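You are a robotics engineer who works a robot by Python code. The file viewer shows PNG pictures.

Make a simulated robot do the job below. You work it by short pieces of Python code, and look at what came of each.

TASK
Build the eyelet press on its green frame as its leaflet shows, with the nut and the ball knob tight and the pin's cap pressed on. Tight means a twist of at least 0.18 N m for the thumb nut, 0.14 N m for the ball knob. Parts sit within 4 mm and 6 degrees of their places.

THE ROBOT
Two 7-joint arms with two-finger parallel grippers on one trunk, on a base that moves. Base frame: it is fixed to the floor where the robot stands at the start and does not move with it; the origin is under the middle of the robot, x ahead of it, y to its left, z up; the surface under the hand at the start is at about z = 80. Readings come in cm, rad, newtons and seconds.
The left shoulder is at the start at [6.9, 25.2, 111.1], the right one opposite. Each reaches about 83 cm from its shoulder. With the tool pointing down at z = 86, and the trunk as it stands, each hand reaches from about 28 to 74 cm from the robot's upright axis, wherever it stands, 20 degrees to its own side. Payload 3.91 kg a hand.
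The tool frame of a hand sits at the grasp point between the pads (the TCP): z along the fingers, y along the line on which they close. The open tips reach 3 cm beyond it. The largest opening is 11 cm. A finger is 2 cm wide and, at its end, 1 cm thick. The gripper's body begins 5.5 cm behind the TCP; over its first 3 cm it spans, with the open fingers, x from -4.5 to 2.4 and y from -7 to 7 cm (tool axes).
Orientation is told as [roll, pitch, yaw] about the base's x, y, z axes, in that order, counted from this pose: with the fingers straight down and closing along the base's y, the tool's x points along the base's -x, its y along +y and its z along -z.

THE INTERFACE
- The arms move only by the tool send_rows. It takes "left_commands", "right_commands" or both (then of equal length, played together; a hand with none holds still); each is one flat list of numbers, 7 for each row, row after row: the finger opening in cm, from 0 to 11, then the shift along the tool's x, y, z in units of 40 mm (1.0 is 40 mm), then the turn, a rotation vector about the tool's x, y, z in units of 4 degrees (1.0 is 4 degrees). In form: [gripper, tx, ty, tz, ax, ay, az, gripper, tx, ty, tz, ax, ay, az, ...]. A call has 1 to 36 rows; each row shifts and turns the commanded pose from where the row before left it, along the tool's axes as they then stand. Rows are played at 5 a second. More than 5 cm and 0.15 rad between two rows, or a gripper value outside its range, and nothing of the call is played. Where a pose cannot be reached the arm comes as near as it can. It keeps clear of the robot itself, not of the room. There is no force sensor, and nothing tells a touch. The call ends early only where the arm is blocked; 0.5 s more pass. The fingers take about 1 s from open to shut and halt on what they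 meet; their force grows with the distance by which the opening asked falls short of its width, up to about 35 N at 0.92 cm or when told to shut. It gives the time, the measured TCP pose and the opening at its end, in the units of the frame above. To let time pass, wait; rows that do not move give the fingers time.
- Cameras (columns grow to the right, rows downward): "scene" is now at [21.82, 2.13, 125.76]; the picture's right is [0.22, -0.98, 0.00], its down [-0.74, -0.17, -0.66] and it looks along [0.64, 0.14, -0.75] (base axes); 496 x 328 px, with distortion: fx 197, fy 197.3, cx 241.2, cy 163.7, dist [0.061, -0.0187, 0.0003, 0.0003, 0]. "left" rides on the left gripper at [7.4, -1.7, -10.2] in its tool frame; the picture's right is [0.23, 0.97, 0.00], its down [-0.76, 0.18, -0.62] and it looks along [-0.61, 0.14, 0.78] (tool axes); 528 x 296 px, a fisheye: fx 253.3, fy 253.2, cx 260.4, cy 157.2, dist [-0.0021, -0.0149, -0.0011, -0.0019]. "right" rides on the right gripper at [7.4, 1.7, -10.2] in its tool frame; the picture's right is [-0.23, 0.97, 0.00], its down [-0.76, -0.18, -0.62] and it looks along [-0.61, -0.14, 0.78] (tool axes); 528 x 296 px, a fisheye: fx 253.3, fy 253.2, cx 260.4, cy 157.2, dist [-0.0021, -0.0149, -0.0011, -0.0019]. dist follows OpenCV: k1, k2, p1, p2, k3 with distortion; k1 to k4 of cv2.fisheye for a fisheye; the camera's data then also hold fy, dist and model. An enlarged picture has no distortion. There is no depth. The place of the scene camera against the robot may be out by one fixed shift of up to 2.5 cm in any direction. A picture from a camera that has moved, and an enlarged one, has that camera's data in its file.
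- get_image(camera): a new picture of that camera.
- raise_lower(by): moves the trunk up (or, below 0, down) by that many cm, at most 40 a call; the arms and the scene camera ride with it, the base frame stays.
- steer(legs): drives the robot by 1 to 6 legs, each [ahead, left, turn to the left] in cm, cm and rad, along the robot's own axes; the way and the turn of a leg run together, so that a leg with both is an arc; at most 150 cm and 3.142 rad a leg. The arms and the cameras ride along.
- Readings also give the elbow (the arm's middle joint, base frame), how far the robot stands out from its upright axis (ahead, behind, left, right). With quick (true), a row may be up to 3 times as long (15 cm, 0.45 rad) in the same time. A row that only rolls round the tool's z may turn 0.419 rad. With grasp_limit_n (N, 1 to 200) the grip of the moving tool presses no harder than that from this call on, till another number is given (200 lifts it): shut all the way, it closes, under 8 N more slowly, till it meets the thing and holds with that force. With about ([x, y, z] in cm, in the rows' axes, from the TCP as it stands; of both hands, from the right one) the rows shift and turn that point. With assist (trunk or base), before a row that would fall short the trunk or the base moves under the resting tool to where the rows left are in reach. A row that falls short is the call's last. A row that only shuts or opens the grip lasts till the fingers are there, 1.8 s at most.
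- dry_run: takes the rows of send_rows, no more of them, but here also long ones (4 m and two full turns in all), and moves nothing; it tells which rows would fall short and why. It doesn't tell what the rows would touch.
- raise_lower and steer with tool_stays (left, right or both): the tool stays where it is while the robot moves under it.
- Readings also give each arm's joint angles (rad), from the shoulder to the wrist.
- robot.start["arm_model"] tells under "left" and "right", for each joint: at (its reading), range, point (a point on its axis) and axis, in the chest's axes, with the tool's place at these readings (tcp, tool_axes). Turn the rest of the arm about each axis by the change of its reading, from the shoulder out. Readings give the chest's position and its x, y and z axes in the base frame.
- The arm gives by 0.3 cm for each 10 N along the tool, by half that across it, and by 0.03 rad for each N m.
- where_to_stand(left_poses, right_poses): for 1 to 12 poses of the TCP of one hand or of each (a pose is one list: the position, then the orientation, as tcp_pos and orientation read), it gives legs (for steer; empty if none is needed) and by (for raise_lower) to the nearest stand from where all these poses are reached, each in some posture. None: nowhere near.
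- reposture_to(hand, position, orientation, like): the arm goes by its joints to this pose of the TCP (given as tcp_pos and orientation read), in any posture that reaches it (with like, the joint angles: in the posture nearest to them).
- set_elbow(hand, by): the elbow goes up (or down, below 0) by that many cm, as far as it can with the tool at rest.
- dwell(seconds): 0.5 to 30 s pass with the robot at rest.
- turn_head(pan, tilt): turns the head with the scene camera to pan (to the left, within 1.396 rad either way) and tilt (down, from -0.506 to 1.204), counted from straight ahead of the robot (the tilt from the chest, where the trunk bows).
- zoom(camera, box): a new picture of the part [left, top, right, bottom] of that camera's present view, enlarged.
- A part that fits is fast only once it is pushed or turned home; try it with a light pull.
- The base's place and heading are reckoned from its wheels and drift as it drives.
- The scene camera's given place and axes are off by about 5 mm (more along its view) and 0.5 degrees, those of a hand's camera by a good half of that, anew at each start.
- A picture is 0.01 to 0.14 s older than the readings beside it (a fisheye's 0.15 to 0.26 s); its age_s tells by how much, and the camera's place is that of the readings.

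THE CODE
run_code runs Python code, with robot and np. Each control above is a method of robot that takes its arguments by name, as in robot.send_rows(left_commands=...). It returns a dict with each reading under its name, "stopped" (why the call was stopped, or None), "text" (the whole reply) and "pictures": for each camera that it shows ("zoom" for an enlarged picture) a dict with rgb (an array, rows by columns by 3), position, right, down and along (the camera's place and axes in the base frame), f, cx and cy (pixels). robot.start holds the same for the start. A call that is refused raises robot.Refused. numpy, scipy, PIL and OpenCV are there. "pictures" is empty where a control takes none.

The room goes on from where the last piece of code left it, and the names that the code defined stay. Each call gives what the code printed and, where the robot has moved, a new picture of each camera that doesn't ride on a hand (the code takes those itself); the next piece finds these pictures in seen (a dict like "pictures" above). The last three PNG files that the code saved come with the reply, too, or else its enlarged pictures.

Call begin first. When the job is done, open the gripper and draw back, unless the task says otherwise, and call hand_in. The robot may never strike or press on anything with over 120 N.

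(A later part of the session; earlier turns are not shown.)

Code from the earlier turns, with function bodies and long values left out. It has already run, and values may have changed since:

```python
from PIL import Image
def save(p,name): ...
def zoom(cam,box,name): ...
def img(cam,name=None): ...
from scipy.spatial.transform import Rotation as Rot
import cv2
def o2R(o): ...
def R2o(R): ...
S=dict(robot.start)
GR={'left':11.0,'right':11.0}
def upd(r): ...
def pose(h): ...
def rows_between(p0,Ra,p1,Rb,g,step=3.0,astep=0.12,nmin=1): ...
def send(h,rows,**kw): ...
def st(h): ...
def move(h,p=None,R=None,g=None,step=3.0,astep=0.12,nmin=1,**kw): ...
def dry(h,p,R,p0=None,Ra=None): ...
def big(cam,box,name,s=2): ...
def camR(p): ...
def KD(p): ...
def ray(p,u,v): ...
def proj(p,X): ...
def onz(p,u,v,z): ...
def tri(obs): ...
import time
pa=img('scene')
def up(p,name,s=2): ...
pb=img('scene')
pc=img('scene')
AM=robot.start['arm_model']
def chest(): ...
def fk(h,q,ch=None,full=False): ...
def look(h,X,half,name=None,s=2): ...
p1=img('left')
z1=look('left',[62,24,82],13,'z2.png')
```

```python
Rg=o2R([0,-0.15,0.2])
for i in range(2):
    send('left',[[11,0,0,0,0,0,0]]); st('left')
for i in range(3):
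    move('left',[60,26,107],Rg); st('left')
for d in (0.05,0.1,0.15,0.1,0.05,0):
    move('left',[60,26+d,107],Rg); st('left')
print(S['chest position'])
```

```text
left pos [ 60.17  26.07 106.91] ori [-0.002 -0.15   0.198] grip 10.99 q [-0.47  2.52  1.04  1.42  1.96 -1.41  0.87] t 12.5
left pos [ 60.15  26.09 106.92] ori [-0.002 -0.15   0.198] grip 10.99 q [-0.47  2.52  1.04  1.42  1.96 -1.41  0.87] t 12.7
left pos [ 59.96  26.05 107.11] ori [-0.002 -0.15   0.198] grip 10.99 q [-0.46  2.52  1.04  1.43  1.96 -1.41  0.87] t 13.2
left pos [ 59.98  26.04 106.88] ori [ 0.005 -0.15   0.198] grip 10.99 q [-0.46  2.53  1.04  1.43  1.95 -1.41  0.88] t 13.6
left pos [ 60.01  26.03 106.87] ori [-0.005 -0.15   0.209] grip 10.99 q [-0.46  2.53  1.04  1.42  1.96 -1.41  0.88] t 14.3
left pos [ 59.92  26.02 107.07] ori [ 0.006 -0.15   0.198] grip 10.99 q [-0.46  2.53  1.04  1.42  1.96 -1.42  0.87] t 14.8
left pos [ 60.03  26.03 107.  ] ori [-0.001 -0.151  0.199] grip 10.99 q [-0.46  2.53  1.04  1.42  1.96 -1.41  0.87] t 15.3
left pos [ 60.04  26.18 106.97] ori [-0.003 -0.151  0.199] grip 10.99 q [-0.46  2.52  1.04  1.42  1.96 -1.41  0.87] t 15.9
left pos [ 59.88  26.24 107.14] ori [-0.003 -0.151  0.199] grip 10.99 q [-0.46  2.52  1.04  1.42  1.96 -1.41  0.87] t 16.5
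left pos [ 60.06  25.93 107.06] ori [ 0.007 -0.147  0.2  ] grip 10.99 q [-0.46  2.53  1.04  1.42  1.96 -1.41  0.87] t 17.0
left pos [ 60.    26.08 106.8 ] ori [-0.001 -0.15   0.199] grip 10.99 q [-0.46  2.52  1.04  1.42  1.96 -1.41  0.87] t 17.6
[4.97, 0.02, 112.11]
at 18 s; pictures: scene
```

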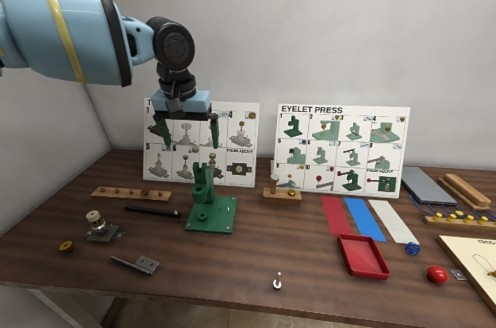

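```python
def rel(h,d,rv=None,g=None,n=1,**kw):
    p,R=pose(h)
    if g is not None: GR[h]=g
    t=R.T@np.array(d,float)/4/n
    a=np.zeros(3) if rv is None else np.degrees(R.T@np.array(rv,float))/4/n
    return send(h,[[GR[h],*t,*a]]*n,**kw)
for ax in (1,0):
  p0,Ra=pose('left');c=0
  for s in [1]*6+[-1]*10+[1]*4:
    d=np.zeros(3);d[ax]=0.05*s;c+=0.05*s
    rel('left',d);p,R=pose('left')
    print(ax,round(c,2),np.round(p-p0,2),np.round(Rot.from_matrix(R@Ra.T).as_rotvec(),3),np.array(S['left_joint angles']),S['clock'])
```

```text
1 0.05 [ 0.   -0.04  0.03] [0. 0. 0.] [-0.464  2.527  1.042  1.422  1.957 -1.408  0.873] 17.9
1 0.1 [-0.02  0.05  0.04] [0. 0. 0.] [-0.463  2.524  1.042  1.424  1.957 -1.408  0.873] 18.3
1 0.15 [0.04 0.   0.1 ] [0. 0. 0.] [-0.463  2.524  1.042  1.424  1.957 -1.408  0.873] 18.6
1 0.2 [0.16 0.06 0.24] [0. 0. 0.] [-0.464  2.524  1.042  1.421  1.957 -1.408  0.869] 19.0
1 0.25 [0.16 0.07 0.23] [0. 0. 0.] [-0.464  2.524  1.042  1.421  1.957 -1.408  0.869] 19.3
1 0.3 [0.03 0.27 0.17] [0. 0. 0.] [-0.463  2.522  1.04   1.422  1.955 -1.408  0.867] 19.7
1 0.25 [0.03 0.27 0.17] [0. 0. 0.] [-0.463  2.522  1.04   1.422  1.955 -1.408  0.867] 20.0
1 0.2 [0.04 0.08 0.11] [0. 0. 0.] [-0.464  2.524  1.04   1.421  1.957 -1.408  0.869] 20.4
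1 0.15 [0.04 0.08 0.1 ] [0. 0. 0.] [-0.464  2.524  1.04   1.421  1.957 -1.408  0.869] 20.7
1 0.1 [ 0.04 -0.07  0.08] [0. 0. 0.] [-0.463  2.524  1.04   1.424  1.957 -1.408  0.873] 21.1
1 0.05 [ 0.04 -0.08  0.09] [0. 0. 0.] [-0.463  2.524  1.04   1.424  1.957 -1.408  0.873] 21.4
1 0.0 [ 0.17 -0.01  0.1 ] [0. 0. 0.] [-0.463  2.527  1.042  1.422  1.958 -1.408  0.873] 21.9
1 -0.05 [ 0.17 -0.01  0.1 ] [0. 0. 0.] [-0.463  2.527  1.042  1.422  1.958 -1.408  0.873] 22.2
1 -0.1 [ 0.07 -0.22  0.12] [0. 0. 0.] [-0.464  2.529  1.042  1.421  1.958 -1.407  0.874] 22.7
1 -0.15 [ 0.08 -0.22  0.11] [0. 0. 0.] [-0.464  2.529  1.042  1.421  1.958 -1.407  0.874] 23.0
1 -0.2 [ 0.01 -0.36  0.07] [0. 0. 0.] [-0.463  2.531  1.042  1.426  1.958 -1.407  0.878] 23.4
1 -0.15 [ 0.12 -0.21  0.12] [0. 0. 0.] [-0.464  2.531  1.042  1.421  1.958 -1.407  0.874] 23.9
1 -0.1 [ 0.11 -0.19  0.1 ] [0. 0. 0.] [-0.464  2.531  1.042  1.421  1.958 -1.407  0.874] 24.2
1 -0.05 [-0.02 -0.06  0.06] [0. 0. 0.] [-0.463  2.527  1.04   1.422  1.958 -1.407  0.873] 24.8
1 -0.0 [-0.02 -0.06  0.07] [0. 0. 0.] [-0.463  2.527  1.04   1.422  1.958 -1.407  0.873] 25.1
0 0.05 [0. 0. 0.] [0. 0. 0.] [-0.463  2.527  1.04   1.422  1.958 -1.407  0.873] 25.4
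0 0.1 [0.14 0.   0.14] [0. 0. 0.] [-0.464  2.529  1.04   1.417  1.958 -1.408  0.869] 25.9
0 0.15 [0.14 0.   0.13] [0. 0. 0.] [-0.464  2.529  1.04   1.417  1.958 -1.408  0.869] 26.2
0 0.2 [ 0.35 -0.13  0.08] [0. 0. 0.] [-0.468  2.532  1.042  1.412  1.96  -1.408  0.867] 26.7
0 0.25 [ 0.35 -0.13  0.09] [0. 0. 0.] [-0.468  2.532  1.042  1.412  1.96  -1.408  0.867] 27.0
0 0.3 [ 0.41 -0.05  0.04] [0. 0. 0.] [-0.468  2.534  1.042  1.407  1.96  -1.408  0.866] 27.4
0 0.25 [ 0.4  -0.06  0.03] [0. 0. 0.] [-0.468  2.534  1.042  1.407  1.96  -1.408  0.866] 27.7
0 0.2 [ 0.37 -0.02  0.  ] [0. 0. 0.] [-0.466  2.531  1.04   1.414  1.958 -1.407  0.867] 28.2
0 0.15 [ 0.38 -0.02  0.  ] [0. 0. 0.] [-0.466  2.531  1.04   1.414  1.958 -1.407  0.867] 28.5
0 0.1 [ 0.05 -0.1   0.04] [0. 0. 0.] [-0.464  2.529  1.04   1.419  1.958 -1.407  0.871] 28.9
0 0.05 [0.07 0.11 0.03] [0. 0. 0.] [-0.463  2.527  1.04   1.422  1.958 -1.407  0.873] 29.5
0 0.0 [0.07 0.11 0.04] [0. 0. 0.] [-0.463  2.527  1.04   1.422  1.958 -1.407  0.873] 29.8
0 -0.05 [ 0.01 -0.01 -0.05] [0. 0. 0.] [-0.461  2.525  1.04   1.428  1.958 -1.407  0.876] 30.3
0 -0.1 [-0.05  0.09  0.05] [0. 0. 0.] [-0.461  2.524  1.038  1.429  1.958 -1.407  0.874] 30.8
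0 -0.15 [-0.05  0.09  0.05] [0. 0. 0.] [-0.459  2.524  1.038  1.429  1.958 -1.407  0.874] 31.1
0 -0.2 [-0.05 -0.08  0.02] [0. 0. 0.] [-0.459  2.522  1.038  1.435  1.958 -1.407  0.878] 31.5
0 -0.15 [-0.04 -0.07  0.03] [0. 0. 0.] [-0.457  2.522  1.038  1.435  1.958 -1.407  0.878] 31.8
0 -0.1 [-0.12  0.08  0.14] [-0.    -0.     0.002] [-0.459  2.524  1.038  1.429  1.958 -1.407  0.874] 32.2
0 -0.05 [-0.13 -0.08  0.13] [0. 0. 0.] [-0.461  2.525  1.038  1.428  1.958 -1.407  0.874] 32.6
0 -0.0 [ 0.11  0.02 -0.03] [0. 0. 0.] [-0.463  2.527  1.038  1.422  1.96  -1.407  0.873] 33.1
at 33 s; pictures: scene
```

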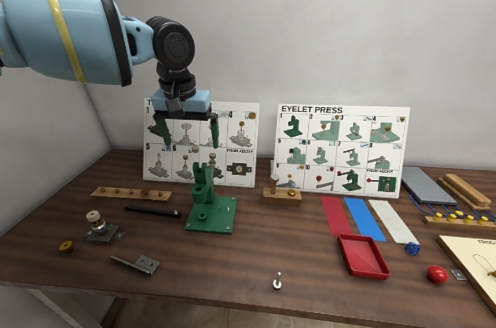

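```python
box=[200,0,300,100]
def zz(): return robot.zoom(camera='left',box=box)['pictures']['zoom']
def gray(p): return cv2.cvtColor(p['rgb'],cv2.COLOR_RGB2GRAY).astype(np.float32)
z0=zz(); X=onz(z0,264,264,95); u0=proj(z0,X)[0]; dist=np.linalg.norm(X-z0['position']); print(z0['f'],dist,z0['rgb'].shape)
save(z0,'z1.png')
g0=gray(z0); H_,W_=g0.shape
tpl=g0[H_//2-90:H_//2+90,W_//2-90:W_//2+90]
def shift(z):
    m=cv2.matchTemplate(gray(z),tpl,cv2.TM_CCOEFF_NORMED);_,mx,_,l=cv2.minMaxLoc(m);return np.array(l)-[W_//2-90,H_//2-90]
c=np.zeros(3)
for ax in (1,0):
  for s in [1]*6+[-1]*10+[1]*4:
    d=np.zeros(3);d[ax]=0.05*s;c+=d
    rel('left',d); z=zz()
    zc=dict(z0);zc['position']=z0['position']+c
    print(np.round(c,2),'cmd',np.round(proj(zc,X)[0]-u0),'read',np.round(proj(z,X)[0]-u0),'true',shift(z))
```

```text
1043.1 22.776688870103367 (528, 528, 3)
[0.   0.05 0.  ] cmd [-2. -1.] read [0. 1.] true [ 1 -6]
[0.  0.1 0. ] cmd [-5. -2.] read [-9.  5.] true [ 1 -5]
[0.   0.15 0.  ] cmd [-7. -3.] read [-9.  5.] true [-5 -6]
[0.  0.2 0. ] cmd [-9. -5.] read [-10.   4.] true [-5 -6]
[0.   0.25 0.  ] cmd [-12.  -6.] read [-11.  -0.] true [-11  -8]
[0.  0.3 0. ] cmd [-14.  -7.] read [-11.   0.] true [-11 -13]
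[0.   0.25 0.  ] cmd [-12.  -6.] read [-11.   0.] true [-10 -13]
[0.  0.2 0. ] cmd [-9. -5.] read [-10.   0.] true [-10 -13]
[0.   0.15 0.  ] cmd [-7. -3.] read [-11.   8.] true [-10  -6]
[0.  0.1 0. ] cmd [-5. -2.] read [-5.  3.] true [-10  -9]
[0.   0.05 0.  ] cmd [-2. -1.] read [-5.  3.] true [-4 -8]
[0. 0. 0.] cmd [0. 0.] read [2. 1.] true [-4 -8]
[ 0.   -0.05  0.  ] cmd [2. 1.] read [ 0. 10.] true [ 2 -1]
[ 0.  -0.1  0. ] cmd [5. 2.] read [ 6. 10.] true [ 2 -4]
[ 0.   -0.15  0.  ] cmd [7. 3.] read [ 6. 10.] true [ 8 -3]
[ 0.  -0.2  0. ] cmd [9. 4.] read [11. 14.] true [ 8 -3]
[ 0.   -0.15  0.  ] cmd [7. 3.] read [11. 14.] true [13  4]
[ 0.  -0.1  0. ] cmd [5. 2.] read [9. 9.] true [13  3]
[ 0.   -0.05  0.  ] cmd [2. 1.] read [ 9. 10.] true [ 7 -4]
[ 0. -0.  0.] cmd [0. 0.] read [1. 4.] true [ 7 -3]
[ 0.05 -0.    0.  ] cmd [ 1. -2.] read [1. 3.] true [ 1 -4]
[ 0.1 -0.   0. ] cmd [ 2. -5.] read [6. 2.] true [ 2 -5]
[ 0.15 -0.    0.  ] cmd [ 3. -7.] read [8. 4.] true [  2 -10]
[ 0.2 -0.   0. ] cmd [  4. -10.] read [ 5. -6.] true [  3 -15]
[ 0.25 -0.    0.  ] cmd [  5. -12.] read [-2. -3.] true [  4 -13]
[ 0.3 -0.   0. ] cmd [  6. -14.] read [-2. -2.] true [  5 -18]
[ 0.25 -0.    0.  ] cmd [  5. -12.] read [-1. -3.] true [  5 -18]
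[ 0.2 -0.   0. ] cmd [  4. -10.] read [8. 0.] true [  5 -17]
[ 0.15 -0.    0.  ] cmd [ 3. -7.] read [ 8. -0.] true [  5 -12]
[ 0.1 -0.   0. ] cmd [ 2. -5.] read [1. 7.] true [  4 -11]
[ 0.05 -0.    0.  ] cmd [ 1. -2.] read [0. 6.] true [ 4 -6]
[ 0. -0.  0.] cmd [0. 0.] read [3. 8.] true [-2 -1]
[-0.05 -0.    0.  ] cmd [-1.  2.] read [3. 8.] true [ 2 -3]
[-0.1 -0.   0. ] cmd [-2.  5.] read [-8. 18.] true [1 4]
[-0.15 -0.    0.  ] cmd [-3.  7.] read [-4. 22.] true [-4  4]
[-0.2 -0.   0. ] cmd [-4.  9.] read [-5. 21.] true [-5 10]
[-0.15 -0.    0.  ] cmd [-3.  7.] read [-5. 21.] true [-5  9]
[-0.1 -0.   0. ] cmd [-2.  5.] read [-4. 15.] true [-5  9]
[-0.05 -0.    0.  ] cmd [-1.  2.] read [-4. 16.] true [-5  2]
[-0. -0.  0.] cmd [0. 0.] read [0. 5.] true [-4  3]
at 50 s; pictures: scene, z1.png
```

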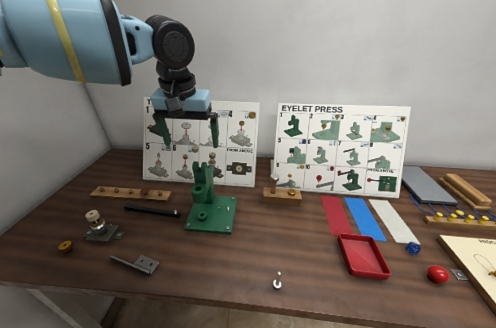

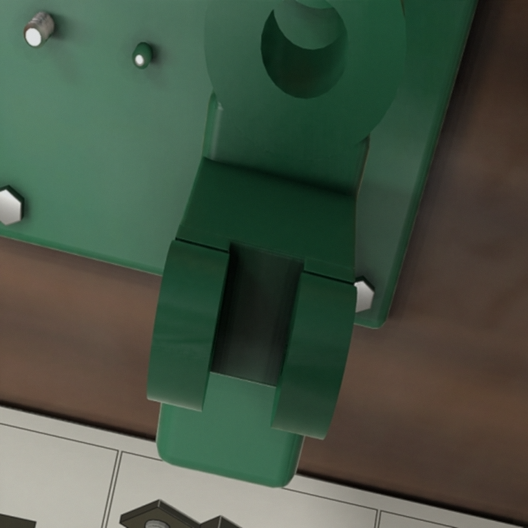

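```python
CMD={}
def sync(h=None):
    for k in ([h] if h else ['left','right']): CMD[k]=pose(k)
sync()
def err(h):
    p,R=pose(h);c,Rc=CMD[h];return p-c,Rot.from_matrix(R@Rc.T).as_rotvec()
def st(h):
    e,a=err(h)
    print(h[0].upper(),'pos',np.round(S[h+'_tcp_pos'],2),'err',np.round(e,2),np.round(a,3),'grip',S[h+'_grip_width'],'q',np.round(S[h+'_joint angles'],2),'elb',np.round(S[h+'_elbow']),'t',S['clock'])
def apply_rows(p,R,rows):
    p=p.copy();R=R.copy()
    for w in rows:
        p=p+R@np.array(w[1:4])*4; R=R@Rot.from_rotvec(np.radians(np.array(w[4:7])*4)).as_matrix()
    return p,R
def send(h,rows,**kw):
    r=None
    for i in range(0,len(rows),36):
        flat=[float(x) for row in rows[i:i+36] for x in row]
        r=upd(robot.send_rows(**{h+'_commands':flat},**kw))
        CMD[h]=apply_rows(*CMD[h],rows[i:i+36])
        if r.get('stopped'):
            print(r['text'][:400]); st(h); sync(h); raise RuntimeError('stopped')
    return r
def move(h,p=None,R=None,g=None,step=3.0,astep=0.12,nmin=1,**kw):
    p0,Ra=CMD[h]
    p=p0 if p is None else np.array(p,float)
    R=Ra if R is None else R
    if g is not None: GR[h]=g
    return send(h,rows_between(p0,Ra,p,R,GR[h],step,astep,nmin),**kw)
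def rel(h,d,rv=None,**kw):
    p0,Ra=CMD[h]
    return move(h,p0+np.array(d,float),Ra if rv is None else Rot.from_rotvec(rv).as_matrix()@Ra,**kw)
def blend(h,k=0.3):
    e,a=err(h);c,Rc=CMD[h];CMD[h]=(c+k*e,Rot.from_rotvec(k*a).as_matrix()@Rc)
def wait(s=0.5): return upd(robot.dwell(seconds=s))
def dry(h,*poses):
    a,b=CMD[h];rows=[]
    for p,R in poses:
        rows+=rows_between(a,b,np.array(p,float),R,GR[h],step=8,astep=0.3);a,b=np.array(p,float),R
    return robot.dry_run(**{h+'_commands':[float(x) for row in rows for x in row]})['text']
def ori(yaw,pitch=0,roll=0): return o2R([roll,pitch,yaw])
VIEWS=[]
def grabv(h):
    wait(0.5); out=[]
    for box in ([110,0,290,150],[240,0,420,150]):
        z=robot.zoom(camera=h,box=box)['pictures']['zoom'];z['hand']=h;z['tcp']=pose(h);z['cmd']=CMD[h];out.append(z)
    VIEWS.append(out);return out
plan=[([60,26,108],ori(0.2,-0.5)),([52,22,109],ori(0.2,-0.3)),([52,14,109],ori(0.9,-0.45)),([56,14,110],ori(0.5,-0.5,0.3)),([54,34,109],ori(-0.5,-0.5)),([58,36,109],ori(-1.1,-0.4)),([58,28,109],ori(-0.2,-0.5,-0.3)),([60,22,112],ori(0.2,-0.1))]
for p,R in plan: print(dry('left',(p,R)))
```

```text
every row is in reach
every row is in reach
left hand would fall short: row 2, 3 (row 2: joint 2 at its end (1 is at the shoulder); short by 1.1 cm and 0.052 rad; another posture of the arm reaches the last pose; with assist the robot looks for a place from which the rows are in reach)
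left hand would fall short: row 1, 2 (row 1: joint 2 at its end (1 is at the shoulder); short by 1.8 cm and 0.087 rad; another posture of the arm reaches the last pose; with assist the robot looks for a place from which the rows are in reach)
every row is in reach
every row is in reach
every row is in reach
left hand would fall short: row 1 (row 1: joint 2 at its end (1 is at the shoulder); short by 1.7 cm and 0.017 rad; another posture of the arm reaches the last pose; with assist the robot looks for a place from which the rows are in reach)
at 50 s; pictures: scene
```

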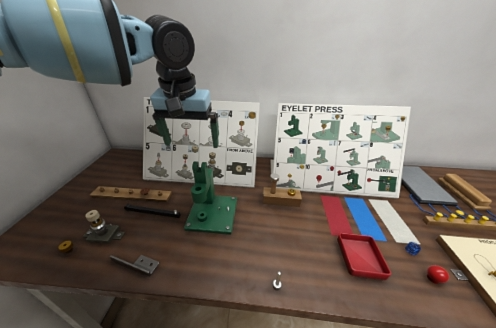

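```python
CAMT={'left':np.array([7.4,-1.7,-10.2]),'right':np.array([7.4,1.7,-10.2])}
def viewpose(h,X,R,dist,ang=0.36):
    # line of sight tilted by ang from tool z toward tool -x
    d=R@np.array([-np.sin(ang),0.08*(1 if h=='left' else -1),np.cos(ang)]);d/=np.linalg.norm(d)
    return np.array(X)-d*dist-R@CAMT[h]
Xf=np.array([64,25,84.])
cand=[(0.2,-0.2,0,34),(0.2,-0.55,0,34),(0.8,-0.3,0,35),(1.3,-0.2,0,35),(0.5,-0.3,0.3,36),(-0.1,-0.3,-0.3,36),(-0.5,-0.45,0,35),(-1.1,-0.3,0,34),(-1.5,0.0,0,34),(0.2,0.2,0,34)]
for y,pi,ro,d in cand:
    R=ori(y,pi,ro);p=viewpose('left',Xf,R,d);t=dry('left',(p,R));print(np.round(p,1),y,pi,ro,t[:110])
```

```text
[ 55.7  22.3 104.2] 0.2 -0.2 0 every row is in reach
[ 49.4  21.  100. ] 0.2 -0.55 0 every row is in reach
[ 56.9  16.1 104. ] 0.8 -0.3 0 left hand would fall short: row 2, 3 (row 2: joint 2 at its end (1 is at the shoulder); short by 0.4 cm and 0.
[ 62.6  15.8 105. ] 1.3 -0.2 0 left hand would fall short: row 2, 3, 4 (row 2: joint 2 at its end (1 is at the shoulder); short by 2.1 cm and
[ 57.8  12.4 103.5] 0.5 -0.3 0.3 left hand would fall short: row 1, 2 (row 1: joint 2 at its end (1 is at the shoulder); short by 2.9 cm and 0.
[ 52.9  31.9 104.1] -0.1 -0.3 -0.3 every row is in reach
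[ 51.   30.8 102.1] -0.5 -0.45 0 every row is in reach
[ 58.2  34.1 103.2] -1.1 -0.3 0 every row is in reach
[ 62.7  29.5 105.5] -1.5 0.0 0 every row is in reach
[ 64.  24. 106.] 0.2 0.2 0 left hand would fall short: row 1, 2 (row 1: joint 2 at its end (1 is at the shoulder); short by 0.8 cm and 0.
at 50 s; pictures: scene
```

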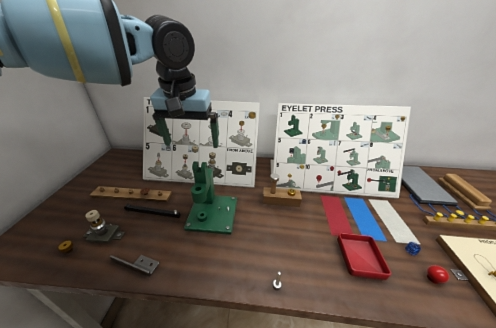

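```python
from scipy.optimize import least_squares
def ik(h,p,R,q0,ch=None,wq=0.01):
    rg=np.array(AM[h]['range']);q0=np.clip(np.array(q0,float),rg[:,0]+1e-3,rg[:,1]-1e-3)
    def f(q):
        P,RR=fk(h,q,ch); return np.r_[(P-p)/10,Rot.from_matrix(RR@R.T).as_rotvec(),wq*(q-q0)]
    s=least_squares(f,q0,bounds=(rg[:,0],rg[:,1]),max_nfev=60)
    return s.x,np.linalg.norm(s.fun[:6])
def iks(h,p,R,n=24,ch=None,show=8):
    rg=np.array(AM[h]['range']);out=[];rs=np.random.RandomState(0)
    for i in range(n):
        q,e=ik(h,np.array(p,float),R,rs.uniform(rg[:,0]*0.8,rg[:,1]*0.8),ch,wq=0.003)
        if e<0.01:
            m=np.minimum(q-rg[:,0],rg[:,1]-q).min(); out.append((m,q,fk(h,q,ch,True)[2][3]))
    out.sort(key=lambda x:-x[0])
    for m,q,e in out[:show]: print(round(m,2),np.round(q,2),np.round(e))
    return out
t=time.time()
o=iks('left',[55,24,106],ori(0.2,-0.2),show=14);print(time.time()-t)
print(np.round(S['right_joint angles'],2))
```

```text
0.26 [ 2.27  0.77 -1.42  1.72 -1.58  1.75 -2.  ] [ 32.  46. 116.]
0.22 [ 2.21  0.76 -1.34  1.72 -1.61  1.79 -2.  ] [ 33.  46. 115.]
0.19 [-0.85  2.37  1.68  1.72  1.58 -1.73  1.14] [ 32.  46. 117.]
0.11 [-0.37  2.45  1.01  1.72  1.9  -1.34  1.07] [ 29.  44. 127.]
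0.04 [ 2.    0.7  -1.04  1.72 -1.76  1.97 -2.02] [ 34.  45. 110.]
0.0 [ 1.96  0.68 -0.99  1.72  1.35 -2.01  1.11] [ 34.  44. 109.]
0.0 [ 1.96  0.68 -0.99  1.72  1.35 -2.01  1.11] [ 34.  44. 109.]
0.0 [ 1.96  0.68 -0.99  1.72  1.35 -2.01  1.11] [ 34.  44. 109.]
0.0 [ 1.96  0.68 -0.99  1.72  1.35 -2.01  1.11] [ 34.  44. 109.]
0.0 [ 1.96  0.68 -0.99  1.72  1.35 -2.01  1.11] [ 34.  44. 109.]
0.0 [ 1.96  0.68 -0.99  1.72  1.35 -2.01  1.11] [ 34.  44. 109.]
0.0 [ 1.96  0.68 -0.99  1.72 -1.8   2.01 -2.03] [ 34.  44. 109.]
3.8610575199127197
[ 2.6   0.84 -1.41  1.84 -1.05  1.98 -2.  ]
at 50 s; pictures: none, as the robot has not moved
```

```python
move('left',[50,28,108],ori(0.2,-0.3)); st('left')
r=upd(robot.turn_head(pan=0.0,tilt=1.2)); pa=img('scene')
move('right',[40,-24,116],ori(0,0.0)); 
print(dry('right',([36,-24,112],ori(0,0.6))))
print(dry('right',([36,-24,112],ori(2.0,-0.3))))
```

```text
L pos [ 49.97  28.19 108.1 ] err [-0.03  0.19  0.1 ] [ 0.002 -0.004 -0.002] grip 10.99 q [-0.25  2.24  1.02  1.97  1.78 -1.38  1.15] elb [ 24.  50. 127.] t 51.0
every row is in reach
right hand would fall short: row 5, 6, 7 (row 5: joint 6, 7 at its end (1 is at the shoulder); short by 0.6 cm and 0.209 rad; another posture of the arm reaches the last pose; with assist the robot looks for a place from which the rows are in reach)
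at 53 s; pictures: scene
```

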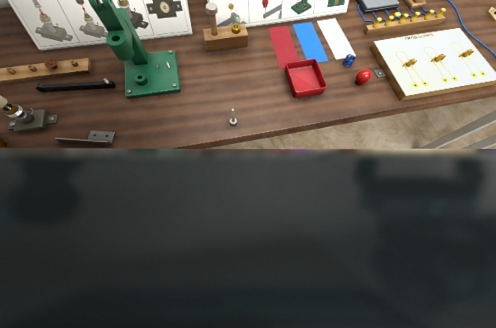

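```python
upd(robot.turn_head(pan=0.3,tilt=0.6))
print(dry('right',([40,-24,110],ori(0,1.0))))
move('right',[40,-24,110],ori(0,0.9)); st('right'); wait()
pr=img('right'); up(pr,'z1.png')
print(S['stands out'],S['chest position'])
```

```text
every row is in reach
R pos [ 39.83 -24.04 110.13] err [-0.17 -0.04  0.13] [-0.004  0.003  0.001] grip 10.98 q [ 2.75  0.61 -2.26  1.59 -0.41  2.02 -2.34] elb [ 31. -42. 127.] t 56.5
[60.9, 30.0, 57.4, 50.4] [5.24, 0.02, 112.0]
at 57 s; pictures: scene, z1.png
```

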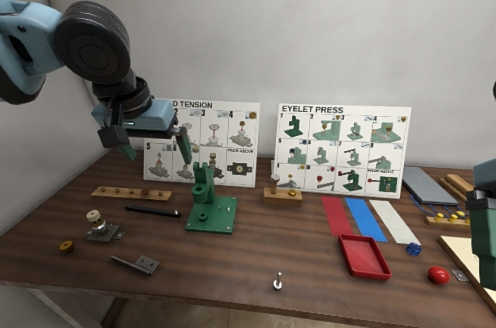

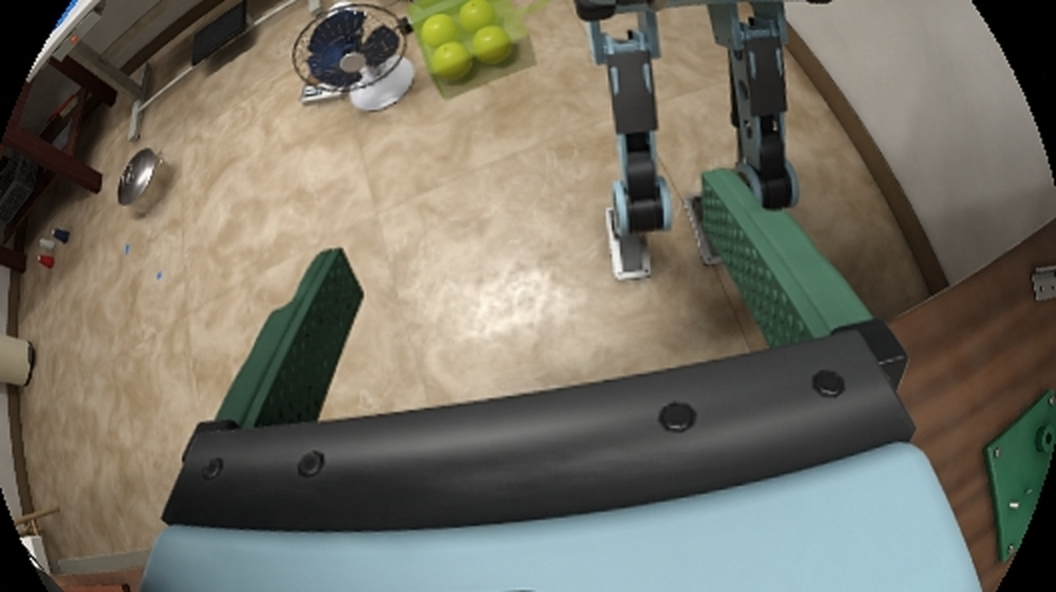

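```python
move('right',[42,-24,110],ori(0,-0.1)); move('left',[42,26,108],ori(0,-0.1))
r=upd(robot.steer(legs=[[0,0,0.198],[13,-20,0]])); print(r['text']); sync()
upd(robot.turn_head(pan=-0.3,tilt=0.5))
```

```text
clock: 63.4
left_tcp_pos: [52.62, 16.94, 108.18]
left_orientation: [-0.001, -0.1, 0.202]
left_grip_width: 10.99
left_joint angles: [-0.18, 2.192, 1.051, 2.108, 2.014, -1.485, 1.025]
left_elbow: [27.85, 37.1, 126.43]
right_tcp_pos: [62.52, -32.23, 110.22]
right_orientation: [-0.004, -0.101, 0.201]
right_grip_width: 10.98
right_joint angles: [2.716, 0.939, -1.733, 2.073, -1.168, 1.663, -2.016]
right_elbow: [50.99, -61.19, 123.46]
trunk travel left (down, up): [-37.3, 14.1]
robot x, y, heading: [16.64, -17.05, 0.195]
stands out: [45.8, 30.0, 58.3, 57.0]
chest position: [21.63, -15.86, 111.82]
chest axes: [[0.8568, 0.1729, -0.4858], [-0.1983, 0.9801, -0.0008], [0.476, 0.097, 0.8741]]
head pan, tilt: [0.302, 0.6]
at 65 s; pictures: scene
```

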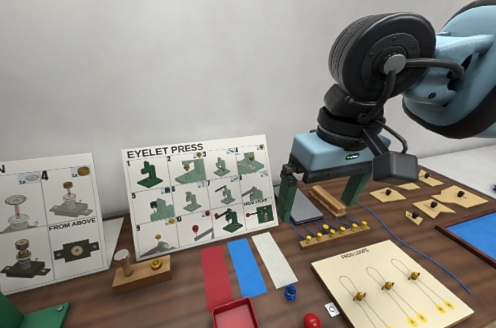

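```python
Xc=np.array([79,-47,81.])
cand=[(0.2,-0.1,0,30),(0.2,-0.5,0,32),(0.8,-0.3,0,33),(0.4,-0.25,0.35,33),(-0.1,-0.25,-0.3,33),(-0.5,-0.3,0,33),(-1.1,-0.1,0,33),(-1.7,0.1,0,32),(-2.3,0.25,0,31),(-2.9,0.3,0,31),(-0.6,0.2,0,30)]
seq=[]
for y,pi,ro,d in cand:
    R=ori(y,pi,ro);p=viewpose('right',Xc,R,d);seq.append((p,R));print(np.round(p,1),y,pi,ro)
print(dry('right',*seq))
```

```text
[ 74.1 -47.3  98.4] 0.2 -0.1 0
[ 66.3 -48.7  96.4] 0.2 -0.5 0
[ 71.3 -53.6  99.4] 0.8 -0.3 0
[ 73.2 -56.2  99. ] 0.4 -0.25 0.35
[ 70.9 -39.2  98.8] -0.1 -0.25 -0.3
[ 70.6 -41.3  99.4] -0.5 -0.3 0
[ 77.  -41.  101.1] -1.1 -0.1 0
[ 80.1 -45.3 100.9] -1.7 0.1 0
[ 78.7 -48.4 100. ] -2.3 0.25 0
[ 77.  -48.3  99.9] -2.9 0.3 0
[ 79.8 -46.7  99.1] -0.6 0.2 0
right hand would fall short: row 7, 8, 9, 10, 11 (row 7: joint 7 at its end (1 is at the shoulder); short by 0.5 cm and 0.035 rad; another posture of the arm reaches the last pose; with assist the robot looks for a place from which the rows are in reach)
at 65 s; pictures: scene
```

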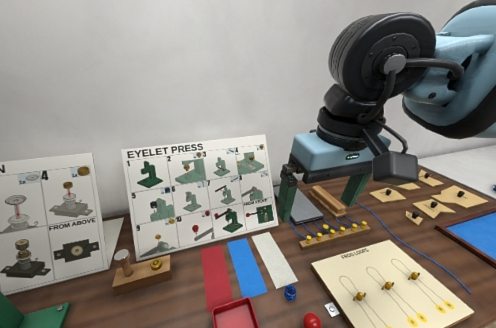

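```python
Xc=np.array([77,-51,81.])
cand=[(0.2,-0.1,0,30),(0.2,-0.5,0,32),(0.6,-0.3,0,33),(0.3,-0.25,0.35,33),(-0.1,-0.25,-0.3,33),(-0.5,-0.3,0,33),(-1.1,-0.1,0,33),(-1.7,0.1,0,32),(-2.3,0.25,0,31),(-2.9,0.3,0,31),(-0.6,0.2,0,30)]
seq=[]
for y,pi,ro,d in cand:
    R=ori(y,pi,ro);p=viewpose('right',Xc,R,d);seq.append((p,R))
t=dry('right',*seq[:6]);print(t)
VIEWS=[]
if 'every' in t:
  for p,R in seq:
    t=dry('right',(p,R))
    if 'every' not in t: print('skip',t[:150]); continue
    move('right',p,R); grabv('right'); st('right')
ims=[np.hstack([cv2.resize(z['rgb'],(200,200)) for z in v]) for v in VIEWS]
while len(ims)%3: ims.append(ims[0]*0)
Image.fromarray(np.vstack([np.hstack(ims[i:i+3]) for i in range(0,len(ims),3)])).save('z1.png')
print(VIEWS[0][0]['rgb'].shape,VIEWS[0][0]['f'])
```

```text
right hand would fall short: row 8, 9, 10 (row 8: joint 7 at its end (1 is at the shoulder); short by 1.6 cm and 0.122 rad; another posture of the arm reaches the last pose; with assist the robot looks for a place from which the rows are in reach)
Traceback (most recent call last):
  File "code23", line 16, in <module>
    Image.fromarray(np.vstack([np.hstack(ims[i:i+3]) for i in range(0,len(ims),3)])).save('z1.png')
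                    ~~~~~~~~~^^^^^^^^^^^^^^^^^^^^^^^^^^^^^^^^^^^^^^^^^^^^^^^^^^^^^^
ValueError: need at least one array to concatenate
at 65 s; pictures: scene
```

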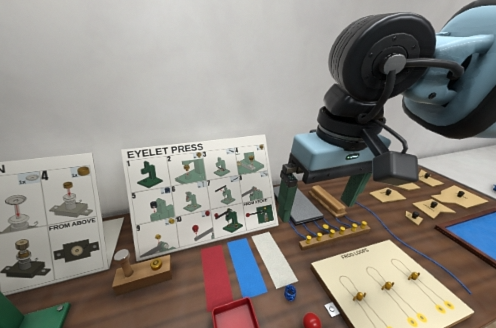

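```python
q=np.array(S['right_joint angles'])
for y in (-1.5,-0.8,0.2,1.2,2.2,3.2):
    qq,e=ik('right',np.array([74,-50,100.]),ori(y,0),q);print(y,np.round(qq,2),round(e,3))
q=np.array(S['left_joint angles'])
for y in (-2.5,-1.5,-0.8,0.2,1.2,2.2,3.2):
    qq,e=ik('left',np.array([65,15,100.]),ori(y,0),q);print(y,np.round(qq,2),round(e,3))
```

```text
-1.5 [ 2.58  1.17 -1.98  1.68 -1.38  1.61 -0.98] 0.0
-0.8 [ 2.56  1.18 -1.95  1.68 -1.39  1.62 -1.67] 0.0
0.2 [ 2.53  1.18 -1.91  1.68 -1.4   1.63 -2.67] 0.0
1.2 [ 2.97  1.09 -2.48  1.96 -1.6   1.37 -3.  ] 0.551
2.2 [ 2.93  1.01 -2.57  2.23 -2.14  1.39 -3.  ] 1.257
3.2 [ 2.78  0.92 -2.57  2.35 -2.52  1.56 -3.  ] 1.972
-2.5 [-0.65  2.45  1.23  1.66  1.88 -1.48 -1.8 ] 0.0
-1.5 [-0.61  2.47  1.17  1.66  1.91 -1.44 -0.81] 0.0
-0.8 [-0.58  2.48  1.12  1.66  1.94 -1.41 -0.12] 0.0
0.2 [-0.52  2.5   1.03  1.66  1.99 -1.36  0.86] 0.0
1.2 [-0.44  2.55  0.91  1.66  2.07 -1.29  1.82] 0.0
2.2 [-0.41  2.57  0.87  1.66  2.1  -1.26  2.81] 0.0
3.2 [-0.22  2.57  0.46  1.69  2.73 -0.89  3.  ] 0.496
at 65 s; pictures: none, as the robot has not moved
```

```python
cand=[(0.2,-0.1,0,30),(0.1,-0.5,0,32),(0.2,-0.25,0.35,33),(-0.1,-0.25,-0.3,33),(-0.5,-0.3,0,33),(-1.1,-0.1,0,33),(-1.7,0.1,0,32),(-2.3,0.25,0,31),(-2.9,0.3,0,31),(-3.6,0.2,0,31),(-1.6,-0.2,0.2,32),(-0.6,0.2,0,30)]
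def sheet(V,name,n=3,w=200):
    ims=[np.hstack([cv2.resize(z['rgb'],(w,w)) for z in v]) for v in V]
    while len(ims)%n: ims.append(ims[0]*0)
    Image.fromarray(np.vstack([np.hstack(ims[i:i+n]) for i in range(0,len(ims),n)])).save(name)
VIEWS=[]
for y,pi,ro,d in cand:
    R=ori(y,pi,ro);p=viewpose('right',Xc,R,d)
    t=dry('right',(p,R))
    if 'every' not in t: print('skip',y,t[:150]); continue
    move('right',p,R); grabv('right'); st('right')
sheet(VIEWS,'z1.png')
print(VIEWS[0][0]['rgb'].shape,VIEWS[0][0]['f'])
```

```text
R pos [ 72.13 -51.25  98.34] err [ 0.06  0.04 -0.05] [-0.004 -0.002  0.001] grip 10.98 q [ 2.49  1.32 -1.87  1.84 -1.5   1.56 -2.64] elb [ 45. -69. 115.] t 67.6
R pos [ 64.18 -51.31  96.52] err [-0.01  0.12  0.11] [-0.001  0.002 -0.   ] grip 10.98 q [ 2.48  1.74 -1.85  2.38 -1.87  1.34 -2.37] elb [ 33. -73. 109.] t 69.4
skip 0.2 right hand would fall short: row 2 (row 2: joint 7 at its end (1 is at the shoulder); short by 0.6 cm and 0.035 rad; another posture of the arm reache
R pos [ 69.04 -43.2   98.63] err [ 0.15 -0.02 -0.12] [ 0.     0.004 -0.001] grip 10.98 q [ 2.46  1.08 -1.88  2.09 -1.71  1.74 -1.84] elb [ 51. -65. 117.] t 71.4
R pos [ 68.71 -45.24  99.38] err [ 0.11  0.11 -0.05] [-0.003 -0.    -0.003] grip 10.98 q [ 2.46  1.26 -1.8   2.15 -1.7   1.62 -1.58] elb [ 46. -68. 116.] t 73.2
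R pos [ 74.94 -45.18 100.92] err [-0.07 -0.15 -0.15] [ 0.    -0.003  0.   ] grip 10.98 q [ 2.46  1.06 -1.81  1.71 -1.47  1.67 -1.22] elb [ 51. -64. 118.] t 75.3
R pos [ 78.18 -49.33 100.84] err [ 0.1  -0.06 -0.1 ] [0.    0.001 0.003] grip 10.98 q [ 2.39  1.11 -1.77  1.48 -1.36  1.61 -0.88] elb [ 50. -65. 116.] t 77.5
R pos [ 76.74 -52.43 100.03] err [-0.    0.02  0.03] [ 0.001  0.001 -0.002] grip 10.98 q [ 2.37  1.3  -1.74  1.63 -1.41  1.45 -0.31] elb [ 46. -69. 115.] t 79.6
R pos [ 75.12 -52.34  99.85] err [ 0.07 -0.06 -0.06] [-0.004  0.002 -0.003] grip 10.98 q [ 2.36  1.37 -1.71  1.83 -1.6   1.43  0.42] elb [ 44. -70. 114.] t 81.6
R pos [ 76.36 -51.69  99.92] err [-0.03 -0.13 -0.12] [ 0.001 -0.005 -0.001] grip 10.98 q [ 2.37  1.23 -1.75  1.73 -1.64  1.58  1.15] elb [ 48. -67. 116.] t 83.7
R pos [ 74.23 -43.43  99.18] err [ 0.08 -0.14 -0.1 ] [-0.004 -0.002 -0.001] grip 10.98 q [ 2.37  1.06 -1.76  1.88 -1.69  1.66 -0.57] elb [ 52. -64. 116.] t 87.9
R pos [ 77.81 -50.74  99.07] err [ 0.04 -0.05  0.01] [-0.001 -0.003  0.004] grip 10.98 q [ 2.28  1.06 -1.69  1.32 -1.31  1.75 -2.06] elb [ 52. -64. 115.] t 90.8
(528, 528, 3) 553.8
at 91 s; pictures: scene, z1.png
```

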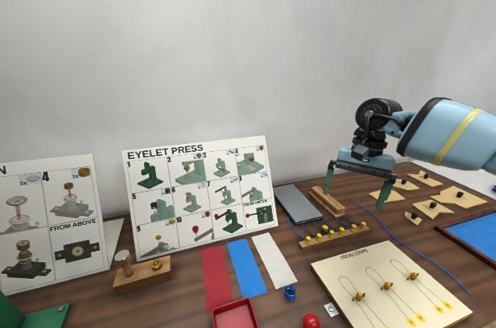

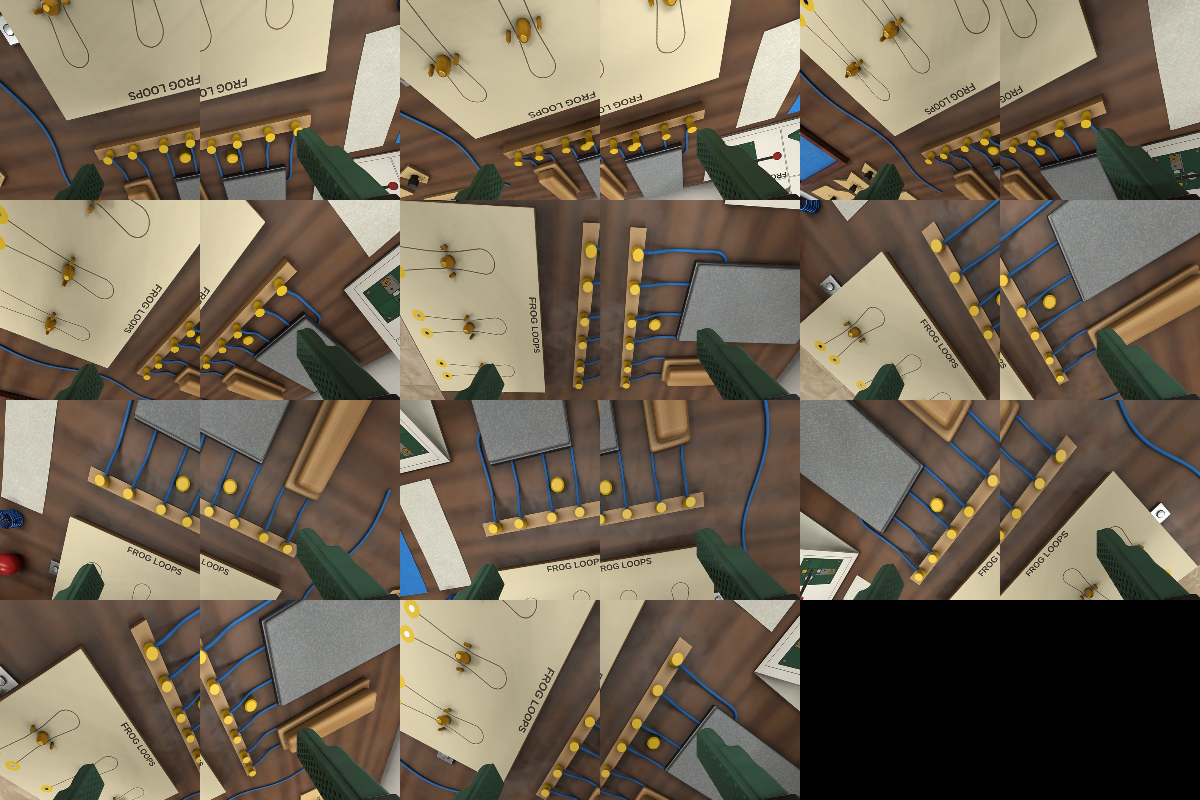

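```python
def nominal(V):
    ts=[];Rs=[]
    for v in V:
        z=v[0];p,R=z['tcp'];ts.append(R.T@(z['position']-p));Rs.append(R.T@camR(z))
    return np.mean(ts,0),Rot.from_matrix(np.array(Rs)).mean().as_matrix()
sift=cv2.SIFT_create(contrastThreshold=0.012,edgeThreshold=8)
def feats(zs):
    N=[];D=[]
    for z in zs:
        k,d=sift.detectAndCompute(cv2.cvtColor(z['rgb'],cv2.COLOR_RGB2GRAY),None)
        if d is None: continue
        uv=np.array([x.pt for x in k]); n=np.c_[(uv[:,0]-z['cx'])/z['f'],(uv[:,1]-z['cy'])/z['f'],np.ones(len(uv))]
        N.append(n/np.linalg.norm(n,axis=1)[:,None]);D.append(np.sqrt(d/d.sum(1)[:,None]))
    return np.vstack(N),np.vstack(D).astype(np.float32)
def vpose(z):
    (p,R),(c,Rc)=z['tcp'],z['cmd']
    return 0.35*p+0.65*c,Rot.from_matrix(np.array([R,Rc])).mean().as_matrix()
def calib(V):
    t0,Rn=nominal(V);F=[feats(v) for v in V];P=[vpose(v[0]) for v in V];n=len(V)
    I=[];J=[];A=[];B=[]
    bf=cv2.BFMatcher()
    for i in range(n):
        for j in range(i+1,n):
            mm=bf.knnMatch(F[i][1],F[j][1],k=3)
            g=[(m[0].queryIdx,m[0].trainIdx) for m in mm if m[0].distance<0.8*m[2].distance and m[0].distance<0.5]
            if not g: continue
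            g=np.array(g);a=F[i][0][g[:,0]];b=F[j][0][g[:,1]]
            o1=P[i][0]+P[i][1]@t0;o2=P[j][0]+P[j][1]@t0;d1=a@(P[i][1]@Rn).T;d2=b@(P[j][1]@Rn).T
            c=np.cross(d1,d2);cn=np.linalg.norm(c,axis=1);r=c@(o2-o1)/cn
            s=(np.cross(o2-o1,d2)*c).sum(1)/cn**2;X=o1+d1*s[:,None]
            ok=(abs(r)<0.9)&(X[:,2]>76)&(X[:,2]<107)&(s>16)&(s<70)&(cn>0.08)
            idx=np.where(ok)[0]
            if len(idx)>80: idx=np.random.RandomState(0).choice(idx,80,replace=False)
            I+=[i]*len(idx);J+=[j]*len(idx);A+=list(a[idx]);B+=list(b[idx])
    I=np.array(I);J=np.array(J);A=np.array(A);B=np.array(B);print('matches',len(I),np.bincount(np.r_[I,J]))
    Pp=np.array([p for p,R in P]);PR=np.array([R for p,R in P])
    def cams(x):
        t=t0+x[:3];Rc=Rot.from_rotvec(x[3:6]).as_matrix()@Rn;y=x[6:].reshape(n,6)
        R=Rot.from_rotvec(y[:,3:]).as_matrix()@PR
        return Pp+y[:,:3]+R@t,R@Rc
    def rr(x):
        O,RC=cams(x);d1=np.einsum('nij,nj->ni',RC[I],A);d2=np.einsum('nij,nj->ni',RC[J],B)
        c=np.cross(d1,d2);return (c*(O[J]-O[I])).sum(1)/np.linalg.norm(c,axis=1)
    x=np.zeros(6+6*n)
    for sg in (0.3,0.15,0.08,0.05,0.04,0.03,0.03):
        w=1/(1+(rr(x)/sg)**2)
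        def f(x):
            y=x[6:].reshape(n,6)
            return np.r_[w*rr(x)/(sg*1.5),x[:3]/0.3,x[3:6]/0.006,(y[:,:3]/0.05).ravel(),(y[:,3:]/0.002).ravel()]
        s=least_squares(f,x);x=s.x
    r=rr(x);cov=np.linalg.inv(s.jac.T@s.jac)
    print('median res',np.median(abs(r)),'inl',(abs(r)<0.08).mean());print('dt',np.round(x[:3],3),'dr',np.round(x[3:6],4),'sd',np.round(np.sqrt(np.diag(cov))[:6],4))
    print(np.round(x[6:].reshape(n,6),3))
    return dict(t=t0+x[:3],R=Rot.from_rotvec(x[3:6]).as_matrix()@Rn,t0=t0,Rn=Rn,cams=cams(x))
VR=VIEWS
HE={}
HE['right']=calib(VR);print(HE['right']['t0'],HE['right']['t'])
```

```text
matches 4090 [795 705 679 631 787 771 724 758 780 758 792]
median res 0.006872189353239893 inl 0.9295843520782396
dt [-0.189  0.023  0.249] dr [ 0.0009  0.0003 -0.0012] sd [0.0928 0.043  0.2433 0.0009 0.001  0.0026]
[[-0.063 -0.022  0.035 -0.002 -0.     0.   ]
 [ 0.006  0.009 -0.009  0.001  0.     0.   ]
 [ 0.066  0.027  0.011 -0.     0.    -0.   ]
 [-0.015 -0.034  0.023  0.    -0.001  0.001]
 [ 0.015  0.02  -0.038  0.002  0.001  0.   ]
 [-0.086 -0.027  0.012 -0.001  0.002 -0.   ]
 [ 0.01   0.007 -0.036 -0.     0.    -0.001]
 [ 0.014 -0.017  0.03  -0.001 -0.    -0.   ]
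 [ 0.017  0.001 -0.003 -0.    -0.001  0.001]
 [ 0.01   0.007  0.002  0.    -0.001 -0.001]
 [ 0.027  0.03  -0.029  0.001 -0.001  0.001]]
[  7.3826423    1.67623256 -10.24776615] [ 7.19327158  1.6989561  -9.99888436]
at 91 s; pictures: none, as the robot has not moved
```

```python
def grip(h,g,n=1,**kw):
    GR[h]=g; r=send(h,[[g,0,0,0,0,0,0]]*n,**kw); return S[h+'_grip_width']
def tool_cam(z):
    # picture with pose expressed in the tool frame
    h=z['hand'];q=dict(z);q['position']=HE[h]['t'];R=HE[h]['R'];q['right'],q['down'],q['along']=R[:,0],R[:,1],R[:,2];return q
def shot(h,box,name=None,s=2):
    z=robot.zoom(camera=h,box=[float(b) for b in box])['pictures']['zoom'];z['hand']=h
    if h!='scene':
        z['tcp']=pose(h);z['cmd']=CMD[h]
        if h in HE:
            p,R=vpose(z);z['position']=p+R@HE[h]['t'];Rc=R@HE[h]['R'];z['right'],z['down'],z['along']=Rc[:,0],Rc[:,1],Rc[:,2]
    if name: up(z,name,s)
    return z
def draw(z,pts,name,s=2,lines=(),crop=None):
    im=cv2.resize(z['rgb'],None,fx=s,fy=s,interpolation=cv2.INTER_CUBIC).copy()
    for X in pts:
        u=(proj(z,X)[0]+0.5)*s-0.5
        if np.all(abs(u)<5000): cv2.drawMarker(im,(int(round(u[0])),int(round(u[1]))),(255,0,255),cv2.MARKER_CROSS,10,1)
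    for L in lines:
        u=(proj(z,L)+0.5)*s-0.5
        if np.all(abs(u)<20000): cv2.polylines(im,[np.round(u*16).astype(np.int32)],False,(255,0,255),1,cv2.LINE_AA,4)
    if crop: im=im[crop[1]:crop[3],crop[0]:crop[2]]
    if name: Image.fromarray(im).save(name)
    return im
def fingerlines(w):
    L=[]
    for s in (1,-1):
        y=s*w/2;L.append(np.array([[1,y,-2],[1,y,3],[-1,y,3],[-1,y,-2]]));L.append(np.array([[1,y,3],[1,y+s,3],[1,y+s,0]]))
    return L
move('right',[72,-51,98],ori(0.2,0.0))
FZ={}
for g in (2.0,6.0):
    w=grip('right',g);wait();z=shot('right',[205,60,345,200]);FZ[g]=(w,z);draw(tool_cam(z),[],f'z{int(g)}.png',lines=fingerlines(w));print(w)
```

```text
2.03
6.01
at 95 s; pictures: scene, z2.png, z6.png
```

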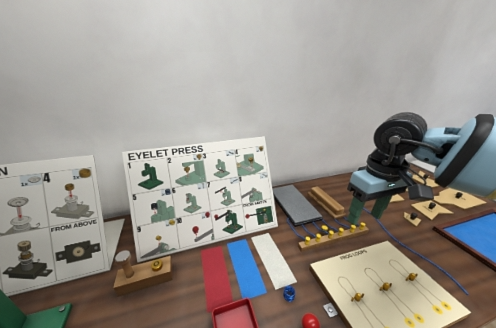

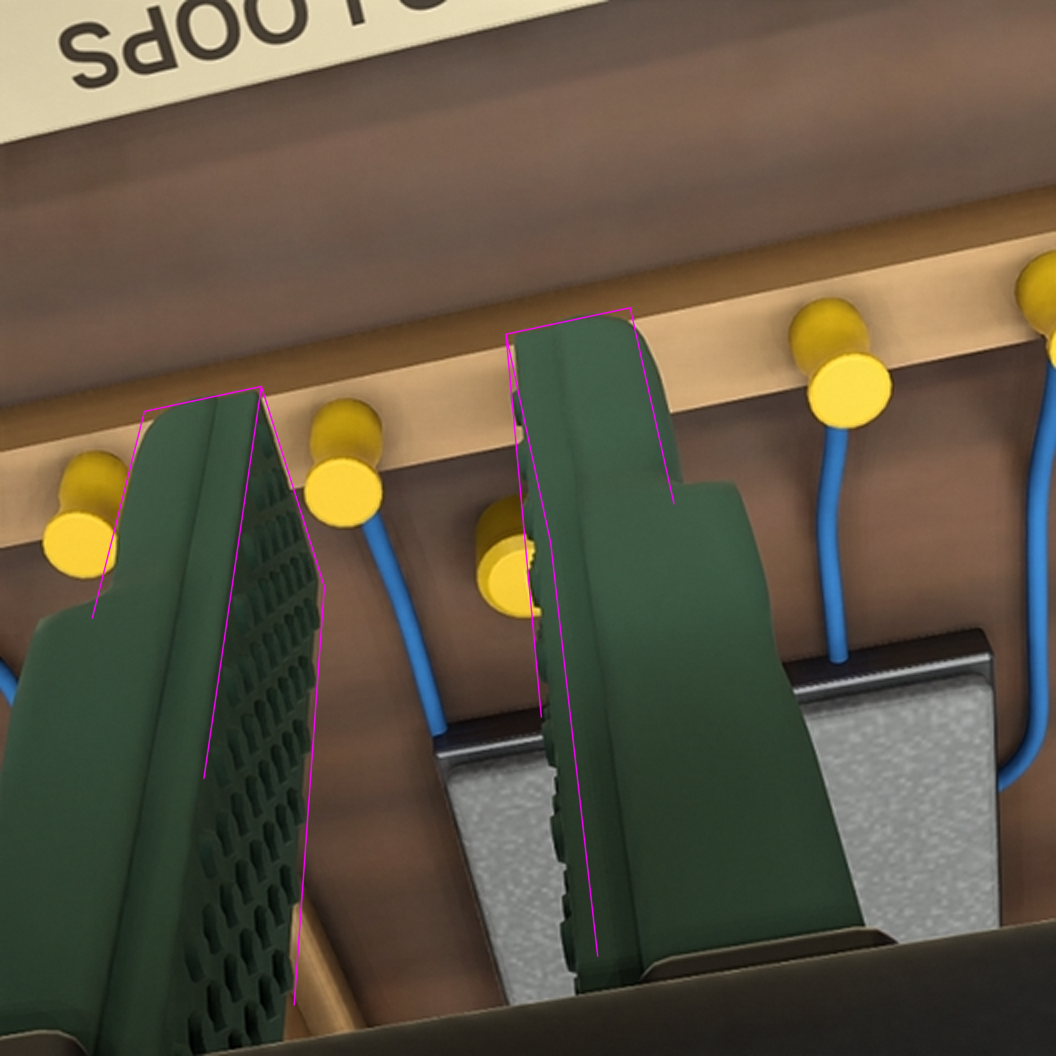

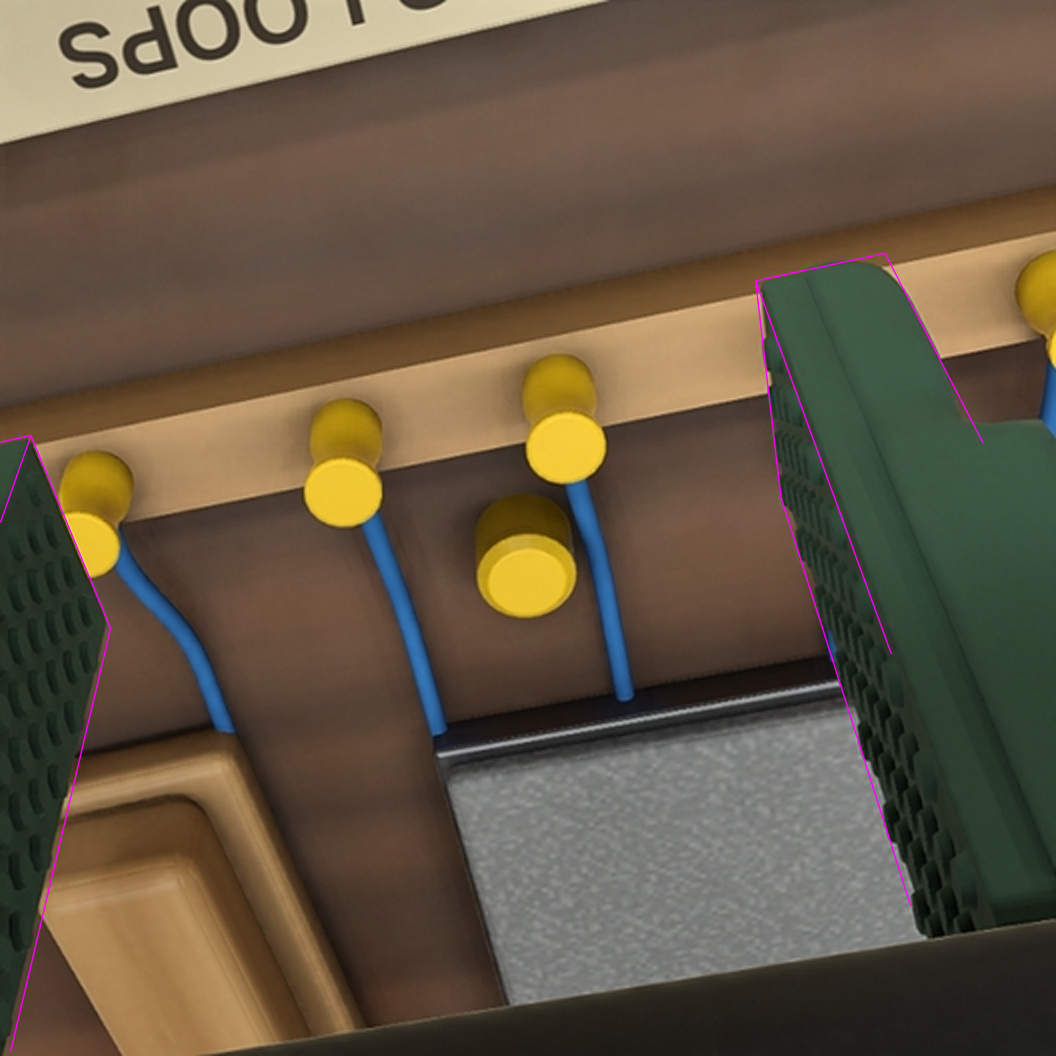

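```python
def P(z,U,V,s=2): return (z,(U+0.5)/s-0.5,(V+0.5)/s-0.5)
def look(h,X,half,name=None,s=2):
    # enlarged view centred on X, about +-half cm wide
    p=img(h); X=np.array(X,float); c=proj(p,X)[0]; d=np.linalg.norm(X-p['position'])
    H,W=p['rgb'].shape[:2]
    w=max(half/d*p['f'],10)
    box=[max(c[0]-w,0),max(c[1]-w,0),min(c[0]+w,W),min(c[1]+w,H)]
    return shot(h,box,name,s)
za=FZ[6.0][1]
Xcap=onz(*P(za,526,577),81.7);print(Xcap)
R=ori(-1.37,-0.3);p=viewpose('right',Xcap,R,24);print(p,dry('right',(p,R)))
move('right',p,R);wait()
zb=look('right',Xcap,5,'z1.png')
```

```text
[ 81.90745211 -49.21012786  81.7       ]
[ 81.20273348 -44.6754271   93.04184917] every row is in reach
at 99 s; pictures: scene, z1.png
```

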